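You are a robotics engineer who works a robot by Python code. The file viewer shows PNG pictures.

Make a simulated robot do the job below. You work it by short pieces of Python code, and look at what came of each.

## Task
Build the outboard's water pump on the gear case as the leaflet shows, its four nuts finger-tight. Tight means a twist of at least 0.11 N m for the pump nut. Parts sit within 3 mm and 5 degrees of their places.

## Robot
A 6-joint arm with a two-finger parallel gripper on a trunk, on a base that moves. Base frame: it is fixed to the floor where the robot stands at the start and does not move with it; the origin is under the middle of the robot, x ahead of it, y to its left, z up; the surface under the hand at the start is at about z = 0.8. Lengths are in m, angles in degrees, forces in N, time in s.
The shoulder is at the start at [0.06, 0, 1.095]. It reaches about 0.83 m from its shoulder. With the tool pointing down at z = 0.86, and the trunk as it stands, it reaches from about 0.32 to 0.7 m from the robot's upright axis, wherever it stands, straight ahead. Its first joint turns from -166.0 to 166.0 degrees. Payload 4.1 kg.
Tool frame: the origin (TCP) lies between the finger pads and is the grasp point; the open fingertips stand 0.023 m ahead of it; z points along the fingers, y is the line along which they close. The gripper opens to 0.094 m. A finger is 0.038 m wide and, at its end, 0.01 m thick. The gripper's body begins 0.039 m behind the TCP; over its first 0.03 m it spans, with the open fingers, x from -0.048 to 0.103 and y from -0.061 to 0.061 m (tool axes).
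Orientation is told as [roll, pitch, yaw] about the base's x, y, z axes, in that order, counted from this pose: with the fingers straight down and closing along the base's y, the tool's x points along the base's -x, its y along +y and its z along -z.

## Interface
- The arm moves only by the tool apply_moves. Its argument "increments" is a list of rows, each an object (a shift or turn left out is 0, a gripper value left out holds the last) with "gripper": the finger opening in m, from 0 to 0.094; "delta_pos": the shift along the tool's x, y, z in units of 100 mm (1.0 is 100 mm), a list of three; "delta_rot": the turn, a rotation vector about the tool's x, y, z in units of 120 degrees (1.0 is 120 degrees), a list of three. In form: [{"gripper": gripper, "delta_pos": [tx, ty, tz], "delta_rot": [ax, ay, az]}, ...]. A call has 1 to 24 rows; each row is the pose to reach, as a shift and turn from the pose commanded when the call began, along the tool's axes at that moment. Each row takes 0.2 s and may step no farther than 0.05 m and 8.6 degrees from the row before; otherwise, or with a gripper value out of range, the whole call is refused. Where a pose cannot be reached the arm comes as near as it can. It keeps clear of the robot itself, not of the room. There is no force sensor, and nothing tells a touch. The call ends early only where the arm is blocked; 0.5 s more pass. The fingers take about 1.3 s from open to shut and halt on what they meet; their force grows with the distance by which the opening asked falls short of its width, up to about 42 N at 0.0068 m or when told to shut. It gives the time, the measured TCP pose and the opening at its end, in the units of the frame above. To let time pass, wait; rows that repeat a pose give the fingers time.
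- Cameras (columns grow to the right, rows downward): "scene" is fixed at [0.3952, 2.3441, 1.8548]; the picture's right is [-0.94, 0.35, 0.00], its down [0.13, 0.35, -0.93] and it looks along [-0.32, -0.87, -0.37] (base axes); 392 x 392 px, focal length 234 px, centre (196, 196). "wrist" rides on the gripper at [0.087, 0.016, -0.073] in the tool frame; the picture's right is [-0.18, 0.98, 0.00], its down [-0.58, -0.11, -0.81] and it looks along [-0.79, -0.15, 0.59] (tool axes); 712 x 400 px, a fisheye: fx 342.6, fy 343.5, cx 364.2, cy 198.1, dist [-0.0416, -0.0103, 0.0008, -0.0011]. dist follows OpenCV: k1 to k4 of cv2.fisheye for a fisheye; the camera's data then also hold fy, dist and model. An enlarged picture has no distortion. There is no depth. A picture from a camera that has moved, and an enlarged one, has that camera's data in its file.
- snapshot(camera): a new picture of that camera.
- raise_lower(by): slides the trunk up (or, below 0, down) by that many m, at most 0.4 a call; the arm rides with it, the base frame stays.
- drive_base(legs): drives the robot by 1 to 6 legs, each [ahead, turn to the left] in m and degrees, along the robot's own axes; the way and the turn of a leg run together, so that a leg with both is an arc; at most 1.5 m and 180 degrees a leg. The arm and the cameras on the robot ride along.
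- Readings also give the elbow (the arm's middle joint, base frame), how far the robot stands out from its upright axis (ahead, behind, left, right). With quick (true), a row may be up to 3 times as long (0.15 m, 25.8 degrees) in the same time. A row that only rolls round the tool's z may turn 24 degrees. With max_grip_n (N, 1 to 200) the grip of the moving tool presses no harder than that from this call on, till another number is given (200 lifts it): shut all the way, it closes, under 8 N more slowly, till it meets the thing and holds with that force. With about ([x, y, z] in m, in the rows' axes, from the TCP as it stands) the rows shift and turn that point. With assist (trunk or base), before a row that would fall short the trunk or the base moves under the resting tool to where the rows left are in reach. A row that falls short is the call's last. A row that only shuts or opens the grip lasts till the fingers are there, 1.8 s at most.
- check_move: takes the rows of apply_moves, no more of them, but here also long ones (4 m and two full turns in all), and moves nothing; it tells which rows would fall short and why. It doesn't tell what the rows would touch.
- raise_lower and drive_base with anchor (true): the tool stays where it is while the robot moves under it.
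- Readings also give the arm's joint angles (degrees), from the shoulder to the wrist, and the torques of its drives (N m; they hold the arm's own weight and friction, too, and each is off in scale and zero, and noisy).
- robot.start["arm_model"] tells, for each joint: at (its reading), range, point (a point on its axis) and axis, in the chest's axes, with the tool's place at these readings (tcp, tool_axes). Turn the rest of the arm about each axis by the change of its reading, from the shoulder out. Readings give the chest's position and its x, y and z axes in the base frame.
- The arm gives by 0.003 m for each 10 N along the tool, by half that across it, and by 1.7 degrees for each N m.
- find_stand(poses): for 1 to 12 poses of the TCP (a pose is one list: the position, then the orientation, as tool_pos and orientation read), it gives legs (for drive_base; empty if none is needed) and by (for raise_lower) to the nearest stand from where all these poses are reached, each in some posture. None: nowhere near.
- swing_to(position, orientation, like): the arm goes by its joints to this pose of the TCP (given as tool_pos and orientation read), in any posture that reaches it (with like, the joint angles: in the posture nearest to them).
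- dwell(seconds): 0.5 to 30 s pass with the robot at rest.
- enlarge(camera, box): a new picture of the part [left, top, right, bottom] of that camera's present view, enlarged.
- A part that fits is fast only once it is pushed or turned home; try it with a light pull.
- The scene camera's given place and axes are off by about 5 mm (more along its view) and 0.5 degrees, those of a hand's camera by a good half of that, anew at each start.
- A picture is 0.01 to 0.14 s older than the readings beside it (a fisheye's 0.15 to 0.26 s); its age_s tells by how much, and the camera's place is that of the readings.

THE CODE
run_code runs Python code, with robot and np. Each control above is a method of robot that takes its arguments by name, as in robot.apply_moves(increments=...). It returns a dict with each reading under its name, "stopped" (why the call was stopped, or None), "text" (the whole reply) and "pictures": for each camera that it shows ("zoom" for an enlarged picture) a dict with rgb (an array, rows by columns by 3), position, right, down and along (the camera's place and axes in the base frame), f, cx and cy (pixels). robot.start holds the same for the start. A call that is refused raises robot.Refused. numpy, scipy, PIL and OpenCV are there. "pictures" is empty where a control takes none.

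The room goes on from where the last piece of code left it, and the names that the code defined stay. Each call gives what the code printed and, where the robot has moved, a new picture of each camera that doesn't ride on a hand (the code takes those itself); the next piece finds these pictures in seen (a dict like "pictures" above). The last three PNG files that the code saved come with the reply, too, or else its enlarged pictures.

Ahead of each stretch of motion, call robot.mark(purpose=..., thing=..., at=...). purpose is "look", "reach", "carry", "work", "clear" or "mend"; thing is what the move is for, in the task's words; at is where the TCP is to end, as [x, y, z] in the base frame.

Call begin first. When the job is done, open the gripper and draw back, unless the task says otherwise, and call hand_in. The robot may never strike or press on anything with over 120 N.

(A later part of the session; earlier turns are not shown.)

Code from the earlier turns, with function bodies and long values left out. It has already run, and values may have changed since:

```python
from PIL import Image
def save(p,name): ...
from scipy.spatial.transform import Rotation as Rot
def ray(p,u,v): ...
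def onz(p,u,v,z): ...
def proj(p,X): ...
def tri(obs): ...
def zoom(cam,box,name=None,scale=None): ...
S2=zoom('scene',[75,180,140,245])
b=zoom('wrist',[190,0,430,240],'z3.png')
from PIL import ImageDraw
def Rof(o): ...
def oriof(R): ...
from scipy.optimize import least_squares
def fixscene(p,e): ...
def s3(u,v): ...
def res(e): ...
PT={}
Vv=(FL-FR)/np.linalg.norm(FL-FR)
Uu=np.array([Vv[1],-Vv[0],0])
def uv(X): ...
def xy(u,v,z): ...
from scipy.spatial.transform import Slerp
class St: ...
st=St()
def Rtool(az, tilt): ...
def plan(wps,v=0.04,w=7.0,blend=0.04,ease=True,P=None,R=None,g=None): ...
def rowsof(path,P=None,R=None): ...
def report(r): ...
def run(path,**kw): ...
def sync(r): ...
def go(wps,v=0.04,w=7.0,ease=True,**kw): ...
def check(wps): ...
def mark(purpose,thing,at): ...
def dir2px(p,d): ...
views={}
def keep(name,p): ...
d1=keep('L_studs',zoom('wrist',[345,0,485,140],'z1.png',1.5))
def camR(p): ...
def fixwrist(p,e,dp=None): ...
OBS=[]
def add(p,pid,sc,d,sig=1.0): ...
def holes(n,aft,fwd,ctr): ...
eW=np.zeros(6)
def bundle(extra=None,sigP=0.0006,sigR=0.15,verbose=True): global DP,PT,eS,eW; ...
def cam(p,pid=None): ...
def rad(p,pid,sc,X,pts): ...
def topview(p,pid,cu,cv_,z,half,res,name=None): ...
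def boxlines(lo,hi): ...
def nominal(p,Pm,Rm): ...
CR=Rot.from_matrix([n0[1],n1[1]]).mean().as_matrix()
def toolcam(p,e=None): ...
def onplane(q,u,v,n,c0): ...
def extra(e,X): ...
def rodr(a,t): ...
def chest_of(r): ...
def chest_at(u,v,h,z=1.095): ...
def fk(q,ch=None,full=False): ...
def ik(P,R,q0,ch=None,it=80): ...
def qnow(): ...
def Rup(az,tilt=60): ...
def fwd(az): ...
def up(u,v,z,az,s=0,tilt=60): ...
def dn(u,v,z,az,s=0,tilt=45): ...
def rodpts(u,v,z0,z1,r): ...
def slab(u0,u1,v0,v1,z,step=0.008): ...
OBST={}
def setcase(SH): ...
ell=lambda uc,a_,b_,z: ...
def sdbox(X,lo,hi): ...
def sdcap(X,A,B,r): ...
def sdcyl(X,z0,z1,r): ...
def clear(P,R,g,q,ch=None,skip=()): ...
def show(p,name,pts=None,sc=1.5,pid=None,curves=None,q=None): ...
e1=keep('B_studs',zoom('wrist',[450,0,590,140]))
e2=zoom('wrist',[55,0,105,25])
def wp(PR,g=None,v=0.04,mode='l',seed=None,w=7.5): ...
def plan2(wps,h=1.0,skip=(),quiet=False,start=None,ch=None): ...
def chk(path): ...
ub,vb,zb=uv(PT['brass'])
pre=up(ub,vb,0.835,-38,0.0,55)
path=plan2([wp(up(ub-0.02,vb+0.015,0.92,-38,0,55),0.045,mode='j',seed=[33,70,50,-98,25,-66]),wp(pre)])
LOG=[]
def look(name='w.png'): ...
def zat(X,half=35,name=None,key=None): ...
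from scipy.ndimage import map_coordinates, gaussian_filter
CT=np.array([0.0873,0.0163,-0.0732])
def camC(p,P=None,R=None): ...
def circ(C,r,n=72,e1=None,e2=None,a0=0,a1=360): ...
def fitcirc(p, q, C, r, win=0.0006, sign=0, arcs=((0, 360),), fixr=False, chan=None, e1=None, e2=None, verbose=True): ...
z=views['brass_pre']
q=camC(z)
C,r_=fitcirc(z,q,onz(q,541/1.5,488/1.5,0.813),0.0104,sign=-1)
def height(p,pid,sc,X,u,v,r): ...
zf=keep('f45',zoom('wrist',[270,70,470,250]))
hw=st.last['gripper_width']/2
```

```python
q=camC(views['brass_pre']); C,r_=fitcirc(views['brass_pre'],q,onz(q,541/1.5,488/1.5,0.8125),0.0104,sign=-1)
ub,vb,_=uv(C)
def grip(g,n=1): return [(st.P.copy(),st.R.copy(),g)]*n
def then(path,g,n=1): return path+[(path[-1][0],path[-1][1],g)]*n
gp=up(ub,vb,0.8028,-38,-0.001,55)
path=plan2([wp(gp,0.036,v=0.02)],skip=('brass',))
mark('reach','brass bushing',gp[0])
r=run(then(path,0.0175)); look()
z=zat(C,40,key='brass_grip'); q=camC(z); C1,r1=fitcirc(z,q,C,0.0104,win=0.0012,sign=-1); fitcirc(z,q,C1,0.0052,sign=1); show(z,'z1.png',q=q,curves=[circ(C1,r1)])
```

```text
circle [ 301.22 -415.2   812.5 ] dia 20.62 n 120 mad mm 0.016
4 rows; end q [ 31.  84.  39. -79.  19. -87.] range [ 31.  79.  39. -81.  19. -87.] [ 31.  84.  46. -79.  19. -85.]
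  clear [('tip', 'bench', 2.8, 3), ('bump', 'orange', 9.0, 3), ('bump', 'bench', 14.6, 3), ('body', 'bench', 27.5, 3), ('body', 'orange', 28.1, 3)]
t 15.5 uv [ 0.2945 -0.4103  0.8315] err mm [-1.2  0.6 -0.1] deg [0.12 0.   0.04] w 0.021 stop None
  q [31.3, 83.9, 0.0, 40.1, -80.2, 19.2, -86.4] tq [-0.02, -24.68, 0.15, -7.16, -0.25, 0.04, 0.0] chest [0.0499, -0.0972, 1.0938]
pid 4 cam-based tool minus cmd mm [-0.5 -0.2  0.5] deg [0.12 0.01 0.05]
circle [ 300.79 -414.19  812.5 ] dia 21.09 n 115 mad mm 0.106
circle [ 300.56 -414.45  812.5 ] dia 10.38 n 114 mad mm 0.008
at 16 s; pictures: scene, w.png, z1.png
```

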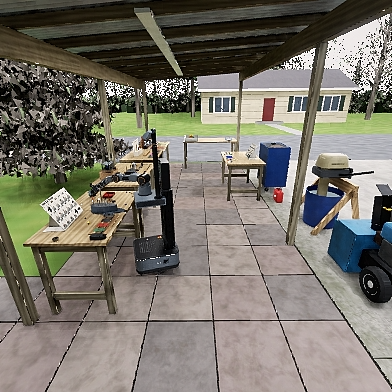

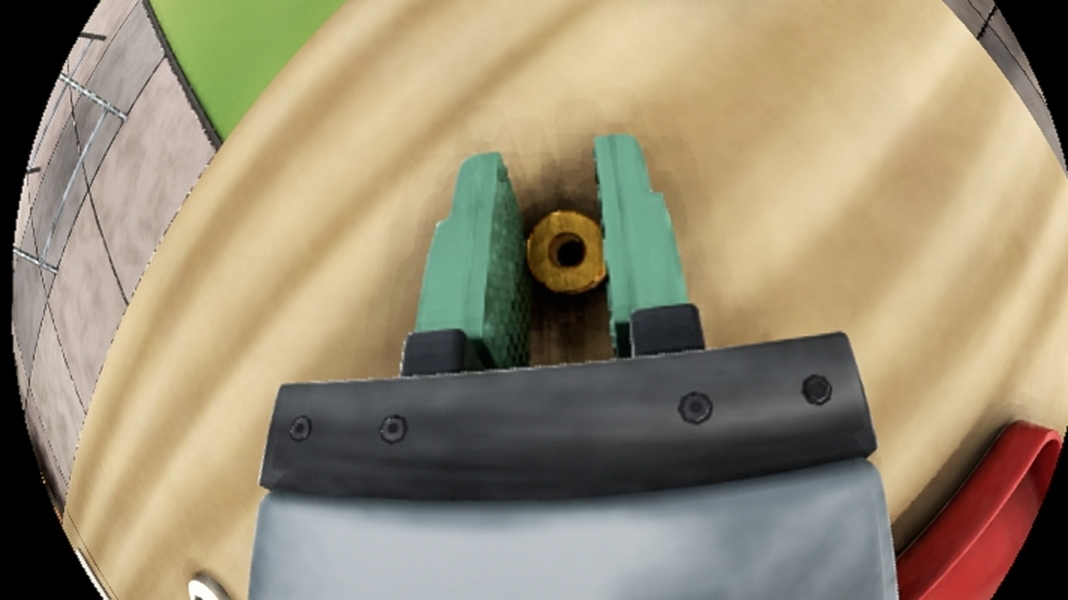

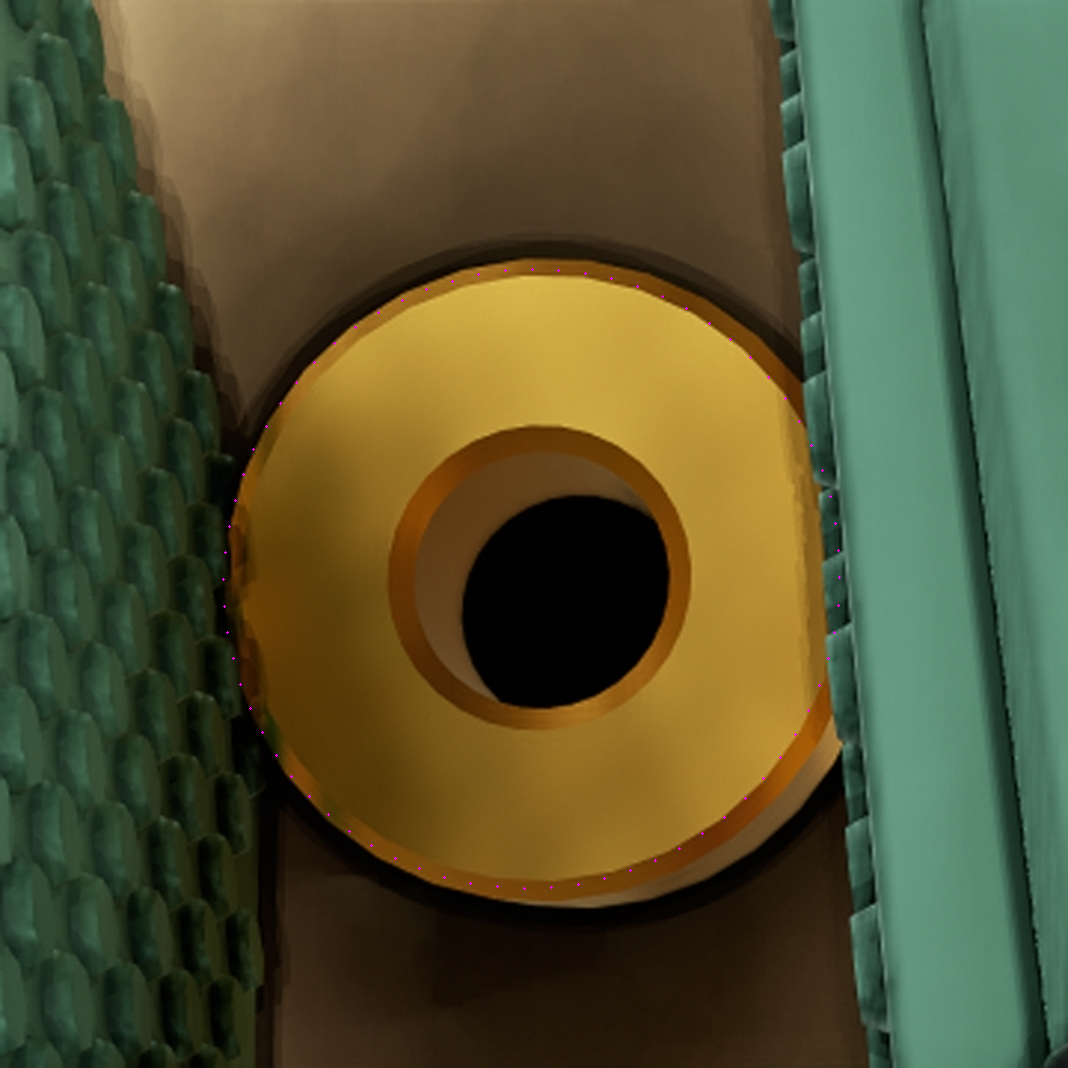

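```python
C1,r1=fitcirc(z,q,C1,0.0052,sign=1,verbose=False)
st.hold=st.R.T@(C1-st.P); print('in hand',st.hold*1000)
def place(u,v,z,az,tilt=60,s=0,camup=True):
    # pose that puts the held point at (u,v,z), s short of it
    R=Rup(az,tilt) if camup else Rtool(az,tilt); return xy(u,v,z)-s*fwd(az)-R@st.hold,R
del OBST['brass']
ur,vr,zr=uv(PT['rod'])
pre=place(ur,vr,zr+0.012+0.012,-80,55,0.02)
path=plan2([wp(place(ub,vb,0.86,-38,55),v=0.03),wp(place(0.20,-0.22,1.0,-55,55),mode='j'),wp(place(0.125,0.0,1.01,-80,55),mode='j'),wp(pre,v=0.03)]); chk(path)
```

```text
in hand [-12.1937  -0.1827  15.809 ]
19 rows; end q [-18.  58.  66. -48.  88. -49.] range [-18.  45.  41. -79.  19. -89.] [ 31.  83.  80. -48.  91. -49.]
  clear [('tip', 'bench', 10.8, 0), ('bump', 'orange', 15.1, 0), ('tip', 'rod', 21.4, 18), ('bump', 'bench', 22.6, 0), ('finger', 'studs', 30.8, 18)]
every row is in reach
at 16 s; pictures: scene
```

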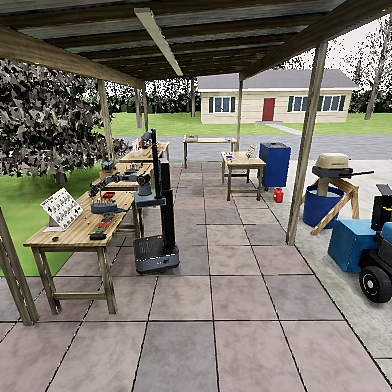

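```python
mark('carry','brass bushing',pre[0])
r=run(path); look()
z=zat(PT['rod']-0.008*fwd(-80),55,key='rod1'); show(z,'z1.png',['rod'],q=camC(z))
z2=zat(PT['sFR'],90,key='rod1s'); show(z2,'z2.png',['rod','sFR','sFL','sNR','sNL','sFRb','sFLb','shaft'],q=camC(z2))
```

```text
t 19.7 uv [0.0879 0.0235 0.9682] err mm [-2.5  1.3  0.8] deg [-0.12 -0.1  -0.08] w 0.021 stop None
  q [-18.2, 57.9, 0.0, 66.7, -48.1, 87.6, -48.2] tq [0.07, -22.67, 0.04, -6.11, -0.7, 0.75, -0.02] chest [0.0499, -0.097, 1.0938]
pid 5 cam-based tool minus cmd mm [-2.2  1.5  0.1] deg [-0.09 -0.09 -0.02]
{'rod': (549, 430)}
{'sFR': (411, 667), 'sFL': (380, 1035), 'sFRb': (285, 822)}
at 20 s; pictures: scene, w.png, z1.png, z2.png
```

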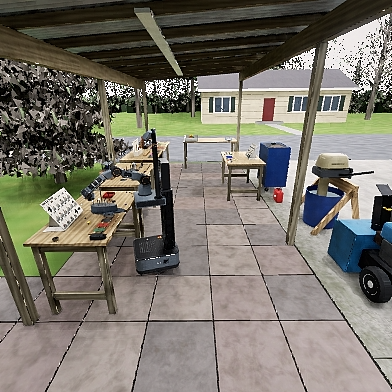

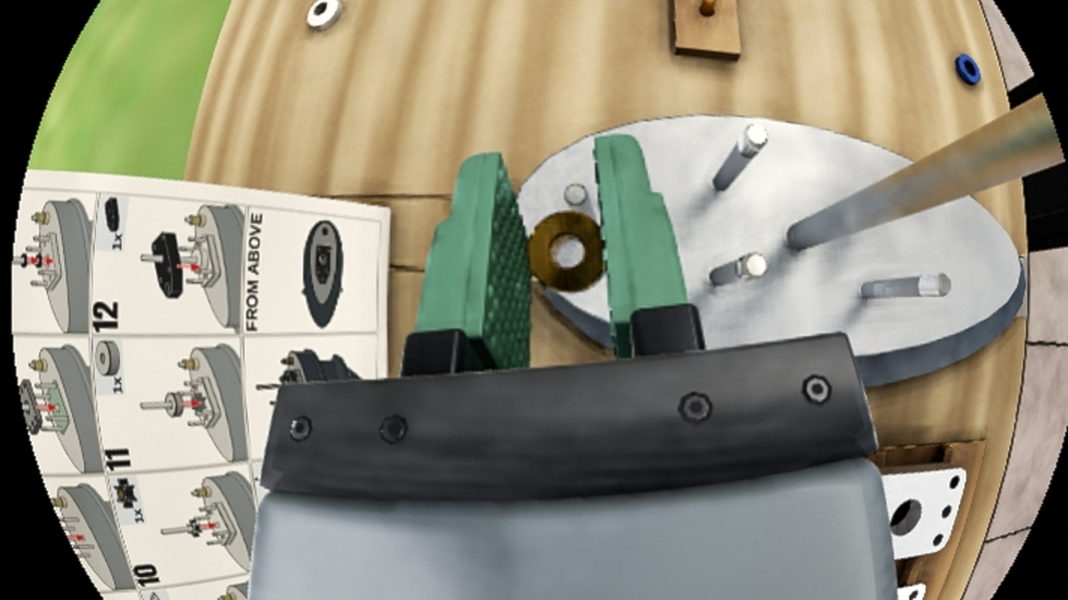

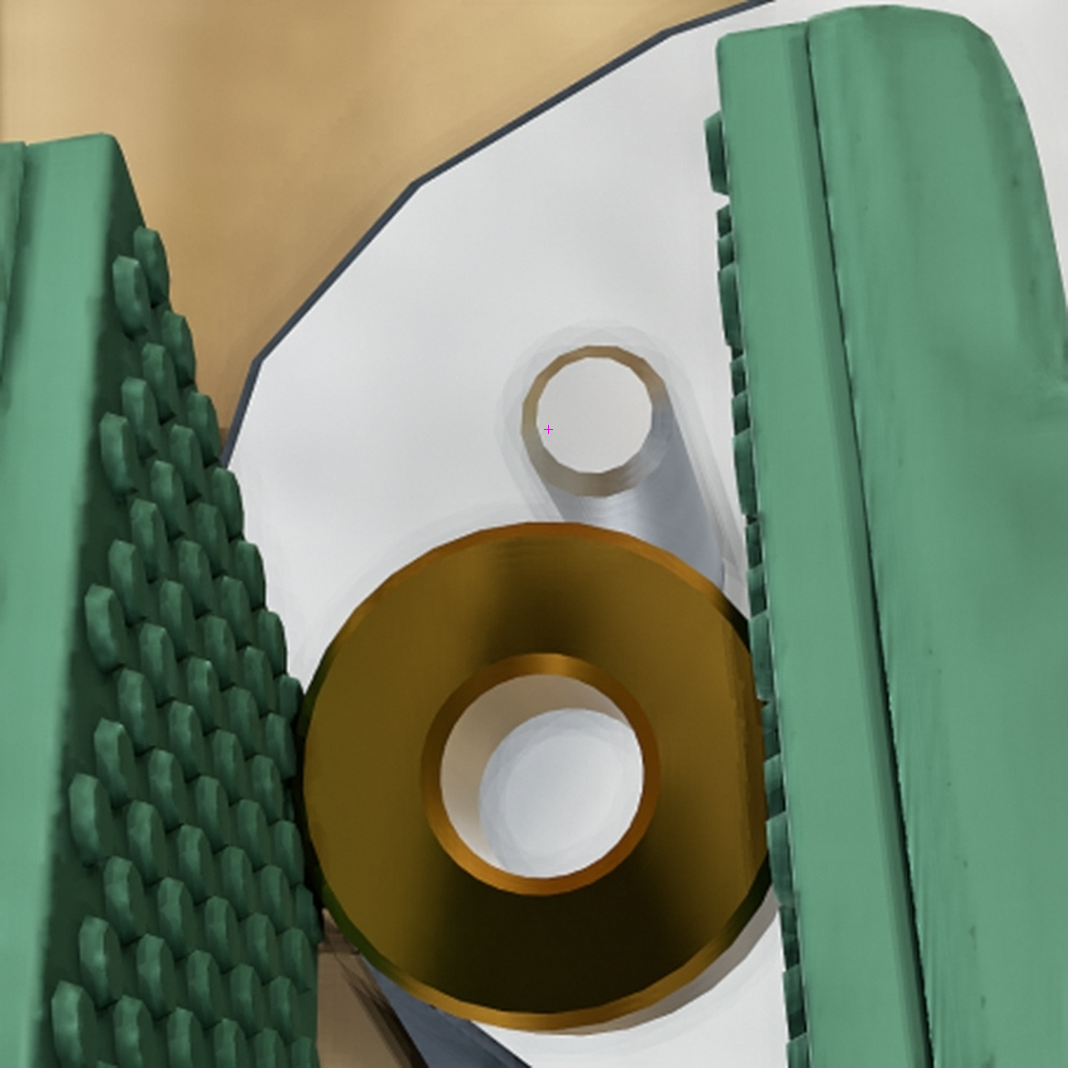

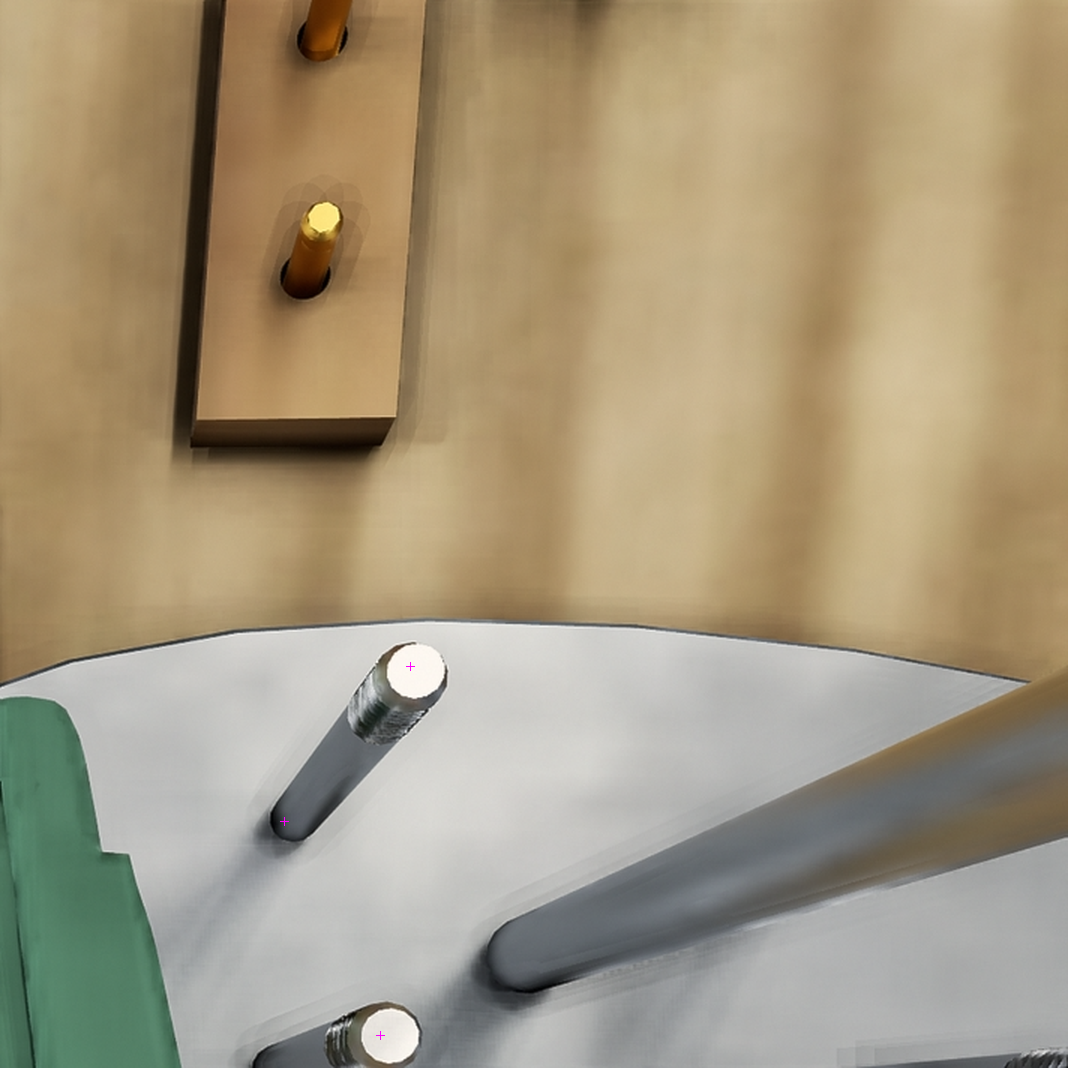

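```python
z=views['rod1']; z2=views['rod1s']; q=camC(z); q2=camC(z2)
Cr,rr=fitcirc(z,q,onz(q,595/1.5,415/1.5,0.924),0.003,sign=-1,chan=(0,0,1))
Cfr,_=fitcirc(z2,q2,onz(q2,416/1.5,671/1.5,0.939),0.003,sign=-1); Cfl,_=fitcirc(z2,q2,onz(q2,390/1.5,1035/1.5,0.939),0.003,sign=-1)
add(z,z['pid'],1,{'rod':proj(q,Cr)},0.7); add(z2,z2['pid'],1,{'sFR':proj(q2,Cfr),'sFL':proj(q2,Cfl)},0.7); add(z2,z2['pid'],1.5,{'sFRb':(292,819),'dow2':(324,216)},1.2)
z3=zat(PT['sNL'],45,key='rod1n'); q3=camC(z3); show(z3,'z1.png',['sNL'],q=q3)
Ch,rh=fitcirc(z,q,st.P+st.R@st.hold,0.0052,sign=-1,chan=(1,0,0),win=0.0005); print('hand shift',(st.R.T@(Ch-st.P)-st.hold)*1000)
ns=bundle(extra)
for n in ('rod','shaft','sNL','sNR','sFL','sFR','sFRb','dow2'): print(n,(uv(PT[n])*1000).round(1))
```

```text
circle [ 92.89  -4.18 924.  ] dia 5.84 n 120 mad mm 0.012
circle [ 37.76 -23.29 939.  ] dia 5.8 n 111 mad mm 0.028
circle [ 38.    15.93 939.  ] dia 5.83 n 120 mad mm 0.019
{'sNL': (451, 569)}
circle [ 91.62  16.39 948.32] dia 10.39 n 77 mad mm 0.009
hand shift [-0.006   0.0205 -0.0086]
rms 0.74 eW deg [0.08 0.08 0.15] mm [-3.63 -0.01 -1.64] sd [0.13 0.11 0.12] [0.34 0.39 0.38]
  pose 0 [-0.07  0.06 -0.08] [-0.78 -0.38  0.28]
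  pose 1 [-0.08  0.11  0.04] [-0.6   0.26 -1.21]
  pose 2 [-0.    0.07  0.09] [0.55 0.3  0.53]
  pose 3 [0.1  0.02 0.01] [-0.08  0.58 -0.04]
  pose 5 [-0.06 -0.11 -0.01] [ 1.05 -0.82  0.12]
rod [ 92.5  -3.6 923.4]
shaft [   1.1   -3.4 1063.3]
sNL [-35.1  17.  938.1]
sNR [-35.2 -22.6 938. ]
sFL [ 37.2  16.7 937.9]
sFR [ 36.8 -22.9 937.8]
sFRb [ 36.8 -22.9 873. ]
dow2 [  29.5 -153.   825.9]
at 20 s; pictures: z1.png
```

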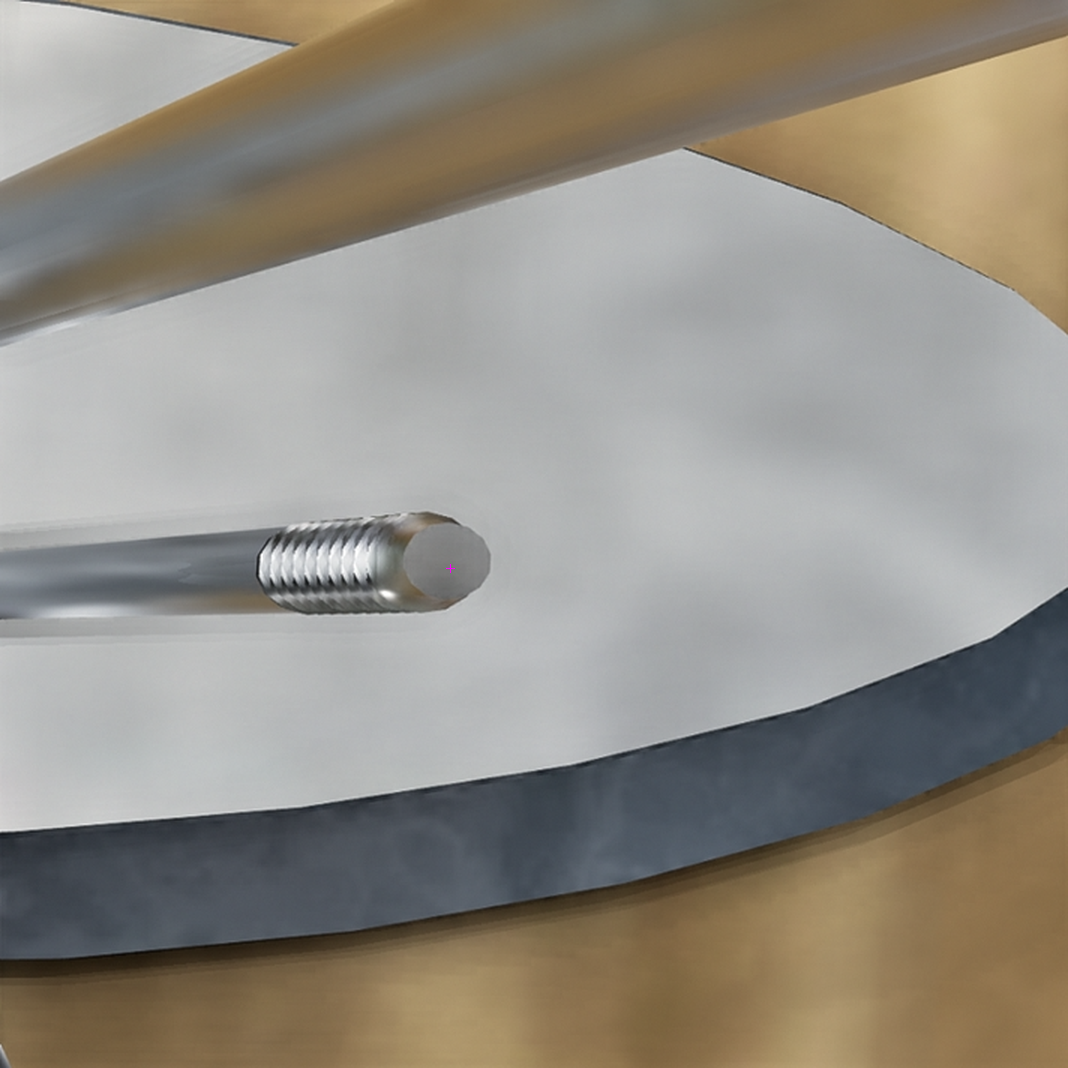

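```python
z3=views['rod1n']; q3=camC(z3); Cnl,_=fitcirc(z3,q3,onz(q3,447/1.5,563/1.5,0.938),0.0029,win=0.0003)
add(z3,z3['pid'],1,{'sNL':proj(q3,Cnl)},0.7)
extra0=extra
def extra(e,X):
    out=[extra0(e,X)]; S=[X[k] for k in('sNR','sNL','sFR','sFL')]; ctr=np.mean(S,0); ax=(S[2]+S[3]-S[0]-S[1]); ax[2]=0; A_=np.linalg.norm(ax)/2; ax/=2*A_; ay=np.cross([0,0,1],ax); B_=((S[1]+S[3]-S[0]-S[2])@ay)/2
    for s_,(i,j) in zip(S,((-1,-1),(-1,1),(1,-1),(1,1))): out.append((s_-ctr-i*ax*A_/2-j*ay*B_/2)/1e-4)
    out.append((X['shaft']-ctr)[:2]/1e-4); out.append([(X['rod']-ctr)@ay/1e-4]); out.append((X['rodb']-X['rod'])[:2]/2e-4)
    for k in('sFR','sFL'): out.append((X[k+'b']-X[k])[:2]/2e-4); out.append([(X[k+'b'][2]-X['rodb'][2])/2e-4])
    for n in('base','plate','red','green','hous'):
        out.append([(np.linalg.norm(X[n+'_a'+s_]-X[n+'_f'+s_])-A_)/2e-4 for s_ in 'RL']+[(np.linalg.norm(X[n+'_'+s_+'R']-X[n+'_'+s_+'L'])-B_)/2e-4 for s_ in 'af'])
    st.pat=(A_,B_,np.degrees(np.arctan2(ax@Vv,ax@Uu)),(X['rod']-ctr)@ax)
    return np.concatenate(out)
ns=bundle(extra); print(st.pat)
for n in ('rod','rodb','shaft','sNL','sNR','sFL','sFR','dow2','base_c','green_c','hous_c','brass','yellow'): print(n,(uv(PT[n])*1000).round(1))
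def casepts(x,A_=0.072,B_=0.040):
    ax=fwd(x[3]); ay=np.cross([0,0,1],ax); c0=xy(*x[:3]); d={k:c0+i*ax*A_/2+j*ay*B_/2 for k,(i,j) in zip(('sNR','sNL','sFR','sFL'),((-1,-1),(-1,1),(1,-1),(1,1)))}
    d['rod']=c0+ax*st.pat[3]+[0,0,PT['rod'][2]-PT['sFR'][2]]; d['shaft']=c0+[0,0,PT['shaft'][2]-PT['sFR'][2]]; return d
def localcase(pid):
    ob=[o for o in OBS if o[1]==pid and o[2] in('sNR','sNL','sFR','sFL','rod','shaft')]
    f=lambda x:np.concatenate([proj(camC(o[0]),casepts(x,*st.pat[:2])[o[2]])-[o[3],o[4]] for o in ob]+[[(x[3]-st.pat[2])/0.3]])
    s=least_squares(f,[0,0,0.938,0],x_scale=[1e-3,1e-3,1e-3,1]); print('local case',(s.x[:3]*1000).round(2),s.x[3].round(2),'res px',s.fun.round(1)); return casepts(s.x,*st.pat[:2])
lc=localcase(5); print(uv(lc['rod']))
```

```text
circle [-33.76  16.27 938.  ] dia 5.87 n 93 mad mm 0.019
rms 0.72 eW deg [0.07 0.1  0.02] mm [-3.59 -0.04 -1.69] sd [0.11 0.1  0.1 ] [0.31 0.34 0.37]
  pose 0 [-0.1   0.04 -0.14] [-0.67 -0.38  0.16]
  pose 1 [-0.1   0.14  0.04] [-0.76  0.37 -1.49]
  pose 2 [-0.01  0.09  0.1 ] [0.46 0.35 0.48]
  pose 3 [0.07 0.01 0.01] [-0.05  0.39 -0.03]
  pose 5 [-0.03 -0.02  0.06] [ 1.31 -0.82  0.4 ]
(np.float64(0.07199820913874044), np.float64(0.03987504227080821), np.float64(-0.28324613100394874), np.float64(0.09181645595766214))
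rod [ 92.6  -3.7 922.8]
rodb [ 92.6  -3.6 872.7]
shaft [   0.8   -3.3 1062.6]
sNL [-35.1  16.8 937.3]
sNR [-35.3 -23.  937.3]
sFL [ 36.9  16.5 937.3]
sFR [ 36.7 -23.4 937.3]
dow2 [  29.7 -153.7  825.7]
base_c [-111.   145.6  831.5]
green_c [-117.1  417.8  816. ]
hous_c [-133.   525.5  827.8]
brass [ 300.7 -413.9  810.8]
yellow [ 36.5 276.1 818.2]
local case [  1.25  -4.28 936.96] -0.29 res px [-0.1 -0.   0.2  0.1  0.2  0.  -0.1 -0.1 -0. ]
[ 0.0931 -0.0047  0.9224]
at 20 s; pictures: none, as the robot has not moved
```

```python
z=views['rod1']; Ch,rh=fitcirc(z,camC(z),st.P+st.R@st.hold,0.0052,sign=-1,chan=(1,0,0),win=0.0005); st.hold=st.R.T@(Ch-st.P)
ur,vr,zr=uv(lc['rod']); tg=place(ur,vr,zr+0.012+0.0025,-80,55)
mark('carry','brass bushing',tg[0])
r=run(plan2([wp(tg,v=0.015)],quiet=True)); look()
z=zat(st.P+st.R@st.hold,32,key='rod2'); q=camC(z); show(z,'z1.png',q=q,curves=[circ(lc['rod'],0.0029,36)])
```

```text
circle [ 91.63  16.27 948.32] dia 10.39 n 77 mad mm 0.012
t 20.8 uv [0.0924 0.0027 0.9558] err mm [ 0.5  1.5 -0.2] deg [-0.12 -0.1  -0.08] w 0.021 stop None
  q [-16.3, 57.1, 0.0, 70.4, -49.3, 84.6, -47.1] tq [-0.74, -22.63, 0.21, -5.44, -0.9, 0.68, 0.04] chest [0.0499, -0.0971, 1.0938]
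pid 6 cam-based tool minus cmd mm [-1.3  1.1  1.8] deg [ 0.05 -0.03 -0.11]
at 21 s; pictures: scene, w.png, z1.png
```

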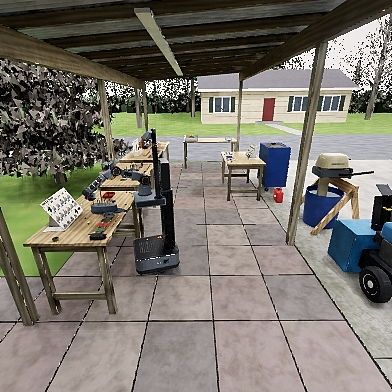

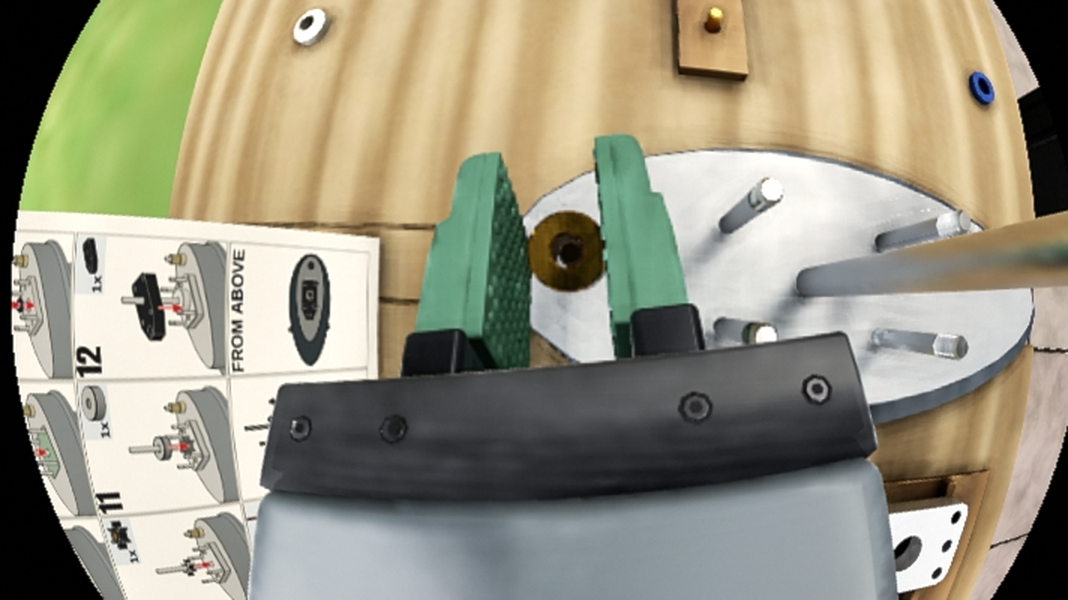

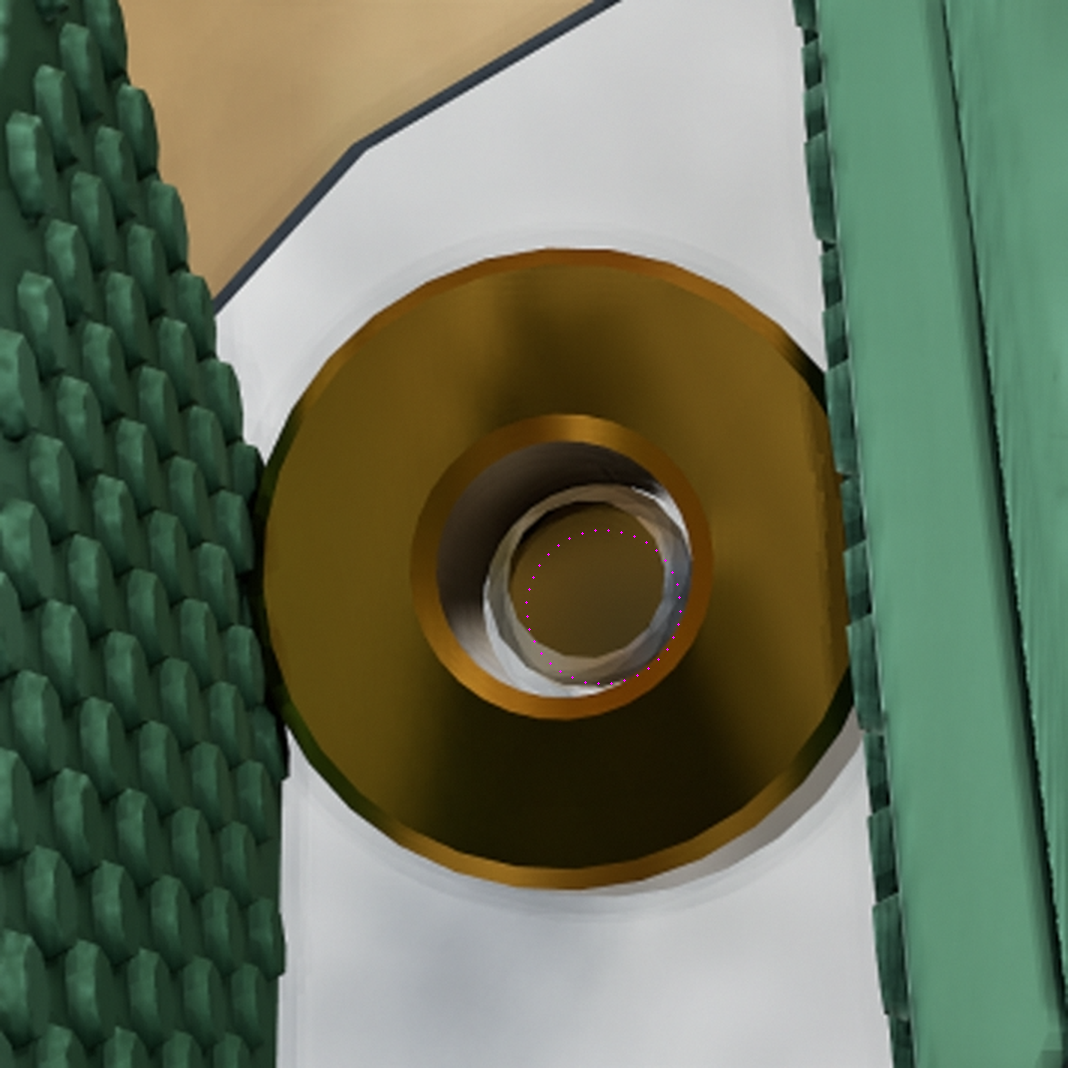

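```python
def meas_top(name,X,r=0.0029,win=0.0012,half=30,sign=0,chan=None,arcs=((0,360),),addobs=True,guess=None):
    z=zat(X,half); q=camC(z); X=np.array(X)
    # coarse search for the disc, then rim fit
    img=z['rgb'].astype(float); img=gaussian_filter(img,(1,1,0)); best=(-1,None); t=np.radians(np.concatenate([np.arange(a0,a1,10.) for a0,a1 in arcs])); D=np.outer(np.cos(t),Uu)+np.outer(np.sin(t),Vv)
    g=np.arange(-win,win+1e-9,0.0001); GU,GV=np.meshgrid(g,g); Cs=X+GU.reshape(-1,1)*Uu+GV.reshape(-1,1)*Vv
    def samp(rr):
        px=proj(q,(Cs[:,None,:]+rr*D[None]).reshape(-1,3))-0.5
        return np.stack([map_coordinates(img[...,c_],[px[:,1],px[:,0]],order=1,mode='nearest') for c_ in range(3)],-1).reshape(len(Cs),len(t),3)
    sc=np.sqrt(np.linalg.norm(samp(r+0.00012)-samp(r-0.00012),axis=2)).mean(1); C=Cs[sc.argmax()]
    C,rr=fitcirc(z,q,C,r,win=0.0003,sign=sign,chan=chan,arcs=arcs,verbose=False); print(name,(uv(C)*1000).round(2),'dia',round(rr*2000,2),'moved',((uv(C)-uv(X))*1000).round(2)[:2])
    if addobs: add(z,z['pid'],1,{name:proj(q,C)},0.7)
    im=Image.fromarray(z['rgb']); d=ImageDraw.Draw(im)
    for u,v in proj(q,circ(C,rr,24)): d.ellipse([u-2,v-2,u+1,v+1],fill='magenta')
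    THUMB.append(np.array(im.resize((356,356),Image.LANCZOS))); return C,rr
def thumbs(name='t.png'):
    T_=THUMB[:]; THUMB.clear()
    while len(T_)>4 and len(T_)%4: T_.append(T_[0]*0)
    Image.fromarray(np.vstack([np.hstack(T_[i:i+4]) for i in range(0,len(T_),4)])).save(name)
THUMB=[]
for k in ('rod','sFR','sNL','sNR'): meas_top(k,lc[k],win=0.0018)
thumbs(); lc=localcase(st.pid); print('rod',uv(lc['rod'])*1000,'part',uv(st.P+st.R@st.hold)*1000)
```

```text
rod [ 93.79  -5.76 922.4 ] dia 5.91 moved [ 0.72 -1.01]
sFR [ 37.68 -25.46 936.96] dia 5.94 moved [ 0.54 -1.06]
sNL [-34.3   15.01 936.96] dia 5.91 moved [ 0.34 -0.84]
sNR [-34.59 -25.08 936.96] dia 5.92 moved [ 0.26 -1.05]
local case [  1.93  -5.19 937.42] -0.33 res px [-0.2 -0.2  0.1  0.1  0.5 -0.4 -0.4  0.5 -0.2]
rod [ 93.7485  -5.7236 922.8553] part [ 93.0678  -4.7457 936.8955]
at 21 s; pictures: t.png
```

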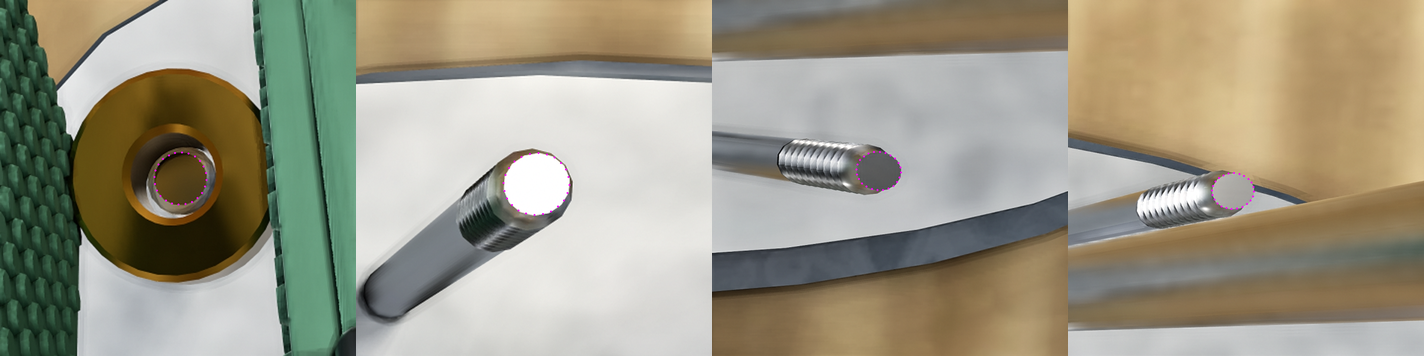

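```python
ur,vr,zr=uv(lc['rod']); ztop=zr-0.050
tg=place(ur,vr,ztop+0.012+0.0006,-80,55)
first=place(ur,vr,zr+0.012+0.0015,-80,55)
path=[(first[0],first[1],st.g)]+plan2([wp(place(ur,vr,zr+0.006,-80,55),v=0.005),wp(tg,v=0.014)],start=(first[0],first[1],st.g,qnow()),skip=('rod',))
mark('carry','brass bushing',tg[0])
r=run(path); look()
z=zat(st.P+st.R@st.hold,45,key='rod3'); q=camC(z); show(z,'z1.png',q=q,curves=[circ(lc['rod'],0.0029,36),circ(st.P+st.R@st.hold,0.0052,36)])
S=zoom('scene',[88,196,112,220],'z2.png',2)
```

```text
7 rows; end q [-16.  64.  68. -50.  82. -44.] range [-16.  58.  68. -50.  82. -47.] [-16.  64.  70. -49.  85. -44.]
  clear [('body', 'studs', -0.1, 6), ('tip', 'case', 3.8, 6), ('finger', 'case', 16.4, 6), ('bump', 'case', 17.0, 6), ('block', 'studs', 22.7, 3)]
t 22.5 uv [0.0913 0.001  0.9067] err mm [-1.3  0.7  2.2] deg [-0.22 -0.08 -0.18] w 0.021 stop None
  q [-16.2, 63.3, 0.0, 67.9, -49.7, 82.1, -44.2] tq [-0.66, -20.52, -0.24, -4.68, -0.48, 0.28, 0.06] chest [0.0498, -0.0971, 1.0939]
pid 7 cam-based tool minus cmd mm [-0.2  0.5  2.9] deg [-0.24 -0.01 -0.04]
at 23 s; pictures: scene, w.png, z1.png, z2.png
```

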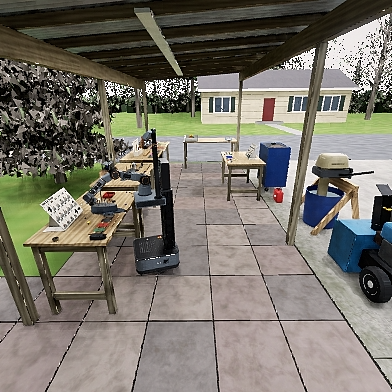

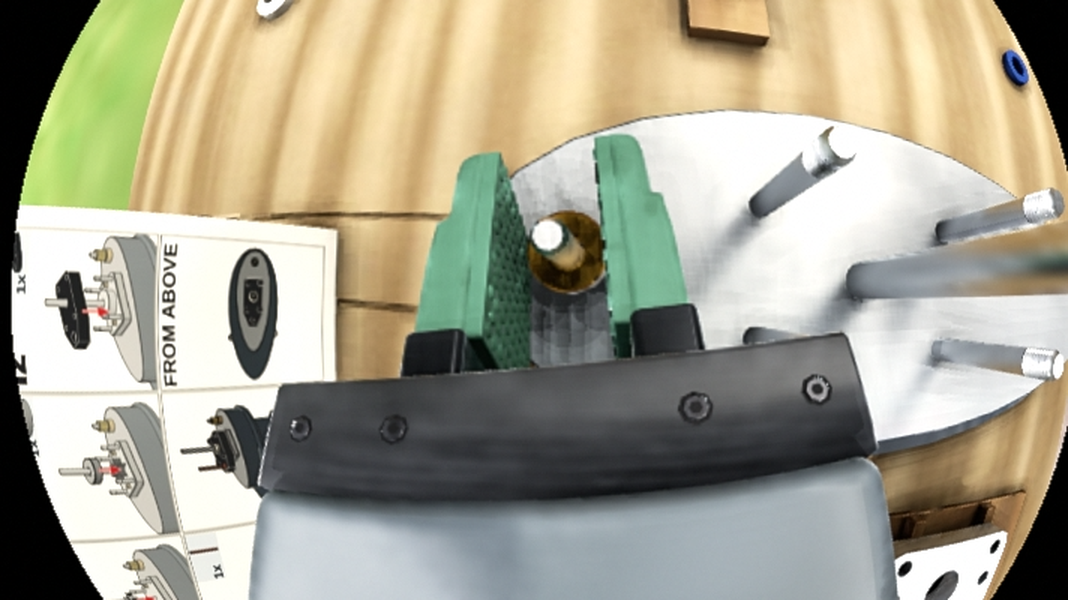

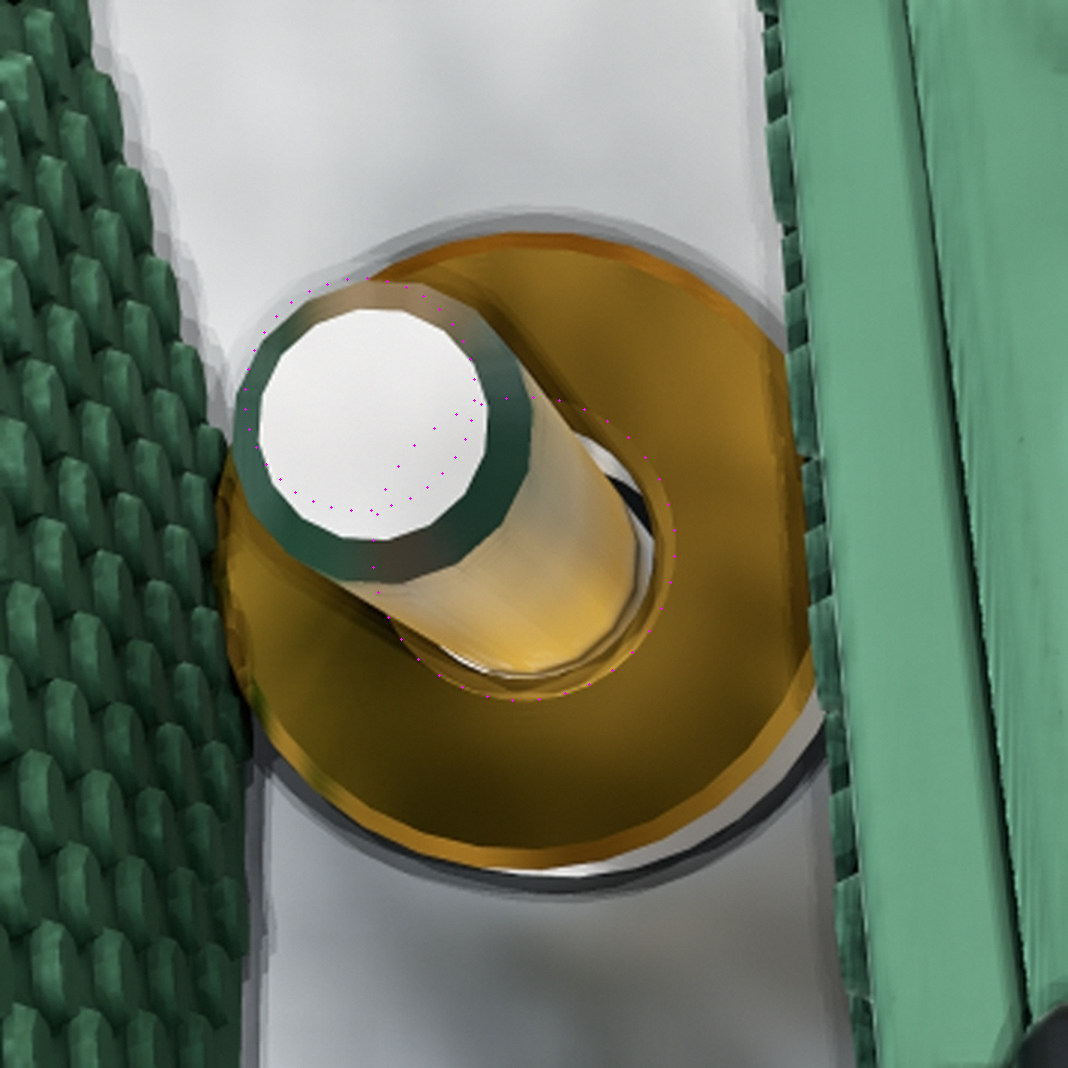

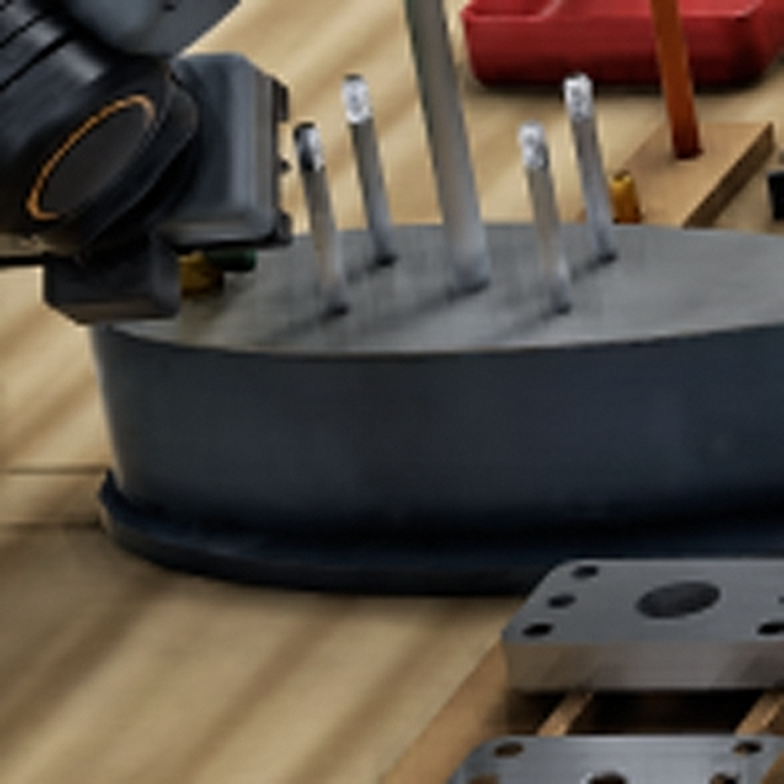

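```python
for k in ('rod','sNL','sNR'): meas_top(k,lc[k]-[0,0,0.0015],win=0.0018)
thumbs(); lc=localcase(st.pid); print('rod',uv(lc['rod'])*1000,'part',uv(st.P+st.R@st.hold)*1000)
ns=bundle(extra); print(st.pat)
for n in ('rod','shaft','yellow','green_c'): print(n,(uv(PT[n])*1000).round(1))
SH=uv(PT['shaft'])[:2]; setcase(SH)
_plan2=plan2
def plan2(wps,minclear=2.0,**kw):
    path=_plan2(wps,**{**kw,'quiet':True}); P,R,g,q=kw.get('start') or (st.P,st.R,st.g,qnow()); worst={}; qs=[]
    for k,(p,r_,g_) in enumerate(path):
        q,e=ik(p,r_,q,kw.get('ch')); qs.append(q)
        if e>5e-4: print('  follow miss row',k,round(e,4),q.round(0))
        for d_,a_,b_ in clear(p,r_,g_,q,kw.get('ch'),kw.get('skip',())):
            if d_<worst.get((a_,b_),(1e9,))[0]: worst[(a_,b_)]=(d_,k)
    ws=sorted(worst.items(),key=lambda x:x[1]); st.qend=qs[-1]
    print(len(path),'rows; end q',qs[-1].round(0),'range',np.min(qs,0).round(0),np.max(qs,0).round(0)); print('  clear',[(*k,*v) for k,v in ws[:5]])
    bad=[(k,v) for k,v in ws if v[0]<(minclear if k!=('tip','bench') else 0.5)]
    assert not bad,bad
    return path
uy,vy,zy=uv(PT['yellow'])
pre=up(uy,vy,0.84,-40,0,55)
out=(st.P-0.012*fwd(-80)+[0,0,0.012],st.R)
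path=plan2([wp(out,0.032,v=0.02),wp((st.P-0.06*fwd(-80)+[0,0,0.05],st.R),0.036),wp(up(uy+0.015,vy-0.02,0.90,-42,0,55),mode='j'),wp(pre,v=0.03)],start=(st.P,st.R,0.032,qnow()),minclear=0); chk(path)
```

```text
rod [ 93.61  -5.2  921.36] dia 5.84 moved [-0.14  0.53]
sNL [-32.37  15.2  935.92] dia 5.83 moved [1.58 0.25]
sNR [-32.59 -24.2  935.92] dia 5.82 moved [1.59 0.72]
local case [  1.98  -4.83 934.75] -0.32 res px [-0.   0.   0.  -0.1  0.   0.4 -0.1]
rod [ 93.7971  -5.3457 920.185 ] part [ 93.7485  -5.7236 885.4553]
rms 0.71 eW deg [0.04 0.07 0.02] mm [-3.52 -0.04 -1.7 ] sd [0.1 0.1 0.1] [0.29 0.33 0.37]
  pose 0 [-0.08  0.02 -0.16] [-0.6  -0.38  0.18]
  pose 1 [-0.1   0.12  0.03] [-0.65  0.19 -1.31]
  pose 2 [-0.01  0.07  0.08] [0.49 0.31 0.63]
  pose 3 [0.05 0.03 0.  ] [-0.14  0.28 -0.04]
  pose 5 [-0.08 -0.   -0.01] [ 1.41 -1.36  1.  ]
  pose 6 [-0.02 -0.07  0.08] [ 0.29  0.14 -1.19]
  pose 7 [0.12 0.05 0.01] [-0.4   0.42  0.29]
(np.float64(0.07193020116189079), np.float64(0.03989709771826064), np.float64(-0.35137255104531506), np.float64(0.09176866071277985))
rod [ 92.8  -4.3 923.5]
shaft [   1.1   -3.7 1063.1]
yellow [ 37.  275.5 819. ]
green_c [-116.2  417.2  816.7]
12 rows; end q [-42.  87.  27. -55.  83. -66.] range [-42.  63.  27. -55.  82. -66.] [-16.  87.  67. -47.  90. -45.]
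  clear [('body', 'studs', 3.7, 0), ('tip', 'case', 8.3, 0), ('finger', 'rod', 11.9, 0), ('tip', 'rod', 13.9, 1), ('block', 'studs', 16.3, 0)]
every row is in reach
at 23 s; pictures: scene, t.png
```

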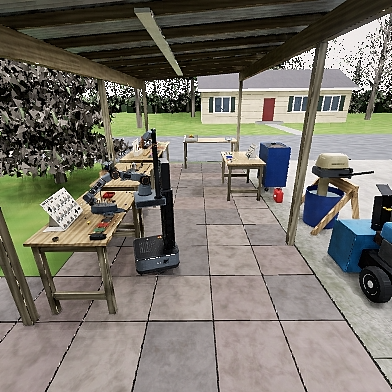

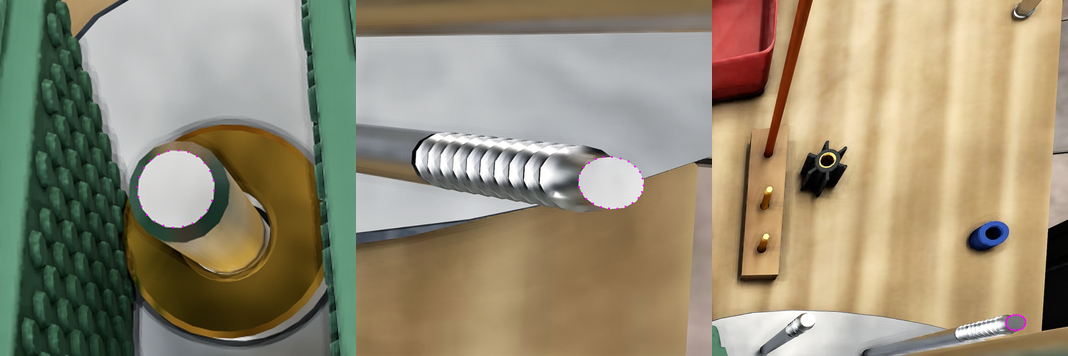

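```python
pre=up(uy,vy,0.84,-20,0,55)
path=plan2([wp(out,0.032,v=0.02),wp((st.P-0.06*fwd(-80)+[0,0,0.05],st.R),0.036),wp(up(uy,vy-0.02,0.89,-25,0,55),mode='j'),wp(pre,v=0.03)],start=(st.P,st.R,0.032,qnow()))
mark('clear','brass bushing',st.P)
run(grip(0.032))
look('z2.png')
mark('reach','yellow coupler',pre[0])
r=run(path); look()
z=zat(PT['yellow'],40,key='y_pre'); show(z,'z1.png',['yellow'],q=camC(z))
```

```text
14 rows; end q [-41.  70.  61. -68.  60. -58.] range [-41.  63.  60. -68.  60. -59.] [-16.  70.  67. -47.  89. -45.]
  clear [('body', 'studs', 3.6, 0), ('tip', 'case', 8.2, 0), ('finger', 'rod', 11.9, 0), ('tip', 'rod', 13.9, 1), ('block', 'studs', 16.3, 0)]
t 23.3 uv [0.0933 0.0005 0.9049] err mm [0.7 0.3 0.4] deg [-0.22 -0.08 -0.18] w 0.032 stop None
  q [-16.1, 63.5, 0.0, 67.9, -49.8, 82.1, -44.1] tq [0.01, -22.47, 0.2, -5.32, -0.66, 0.93, -0.01] chest [0.05, -0.0971, 1.0938]
pid 8 cam-based tool minus cmd mm [-0.9  1.1  0.7] deg [-0.1  -0.07 -0.12]
t 26.6 uv [0.0277 0.28   0.8697] err mm [-1.9  1.8  0.9] deg [0.06 0.08 0.06] w 0.0361 stop None
  q [-41.5, 70.0, 0.0, 61.6, -68.3, 59.4, -58.1] tq [-0.19, -24.16, 0.45, -5.87, -0.82, 0.52, 0.02] chest [0.0499, -0.097, 1.0938]
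pid 9 cam-based tool minus cmd mm [-1.  -0.   0.1] deg [0.02 0.11 0.17]
{'yellow': (538, 567)}
at 27 s; pictures: scene, z2.png, w.png, z1.png
```

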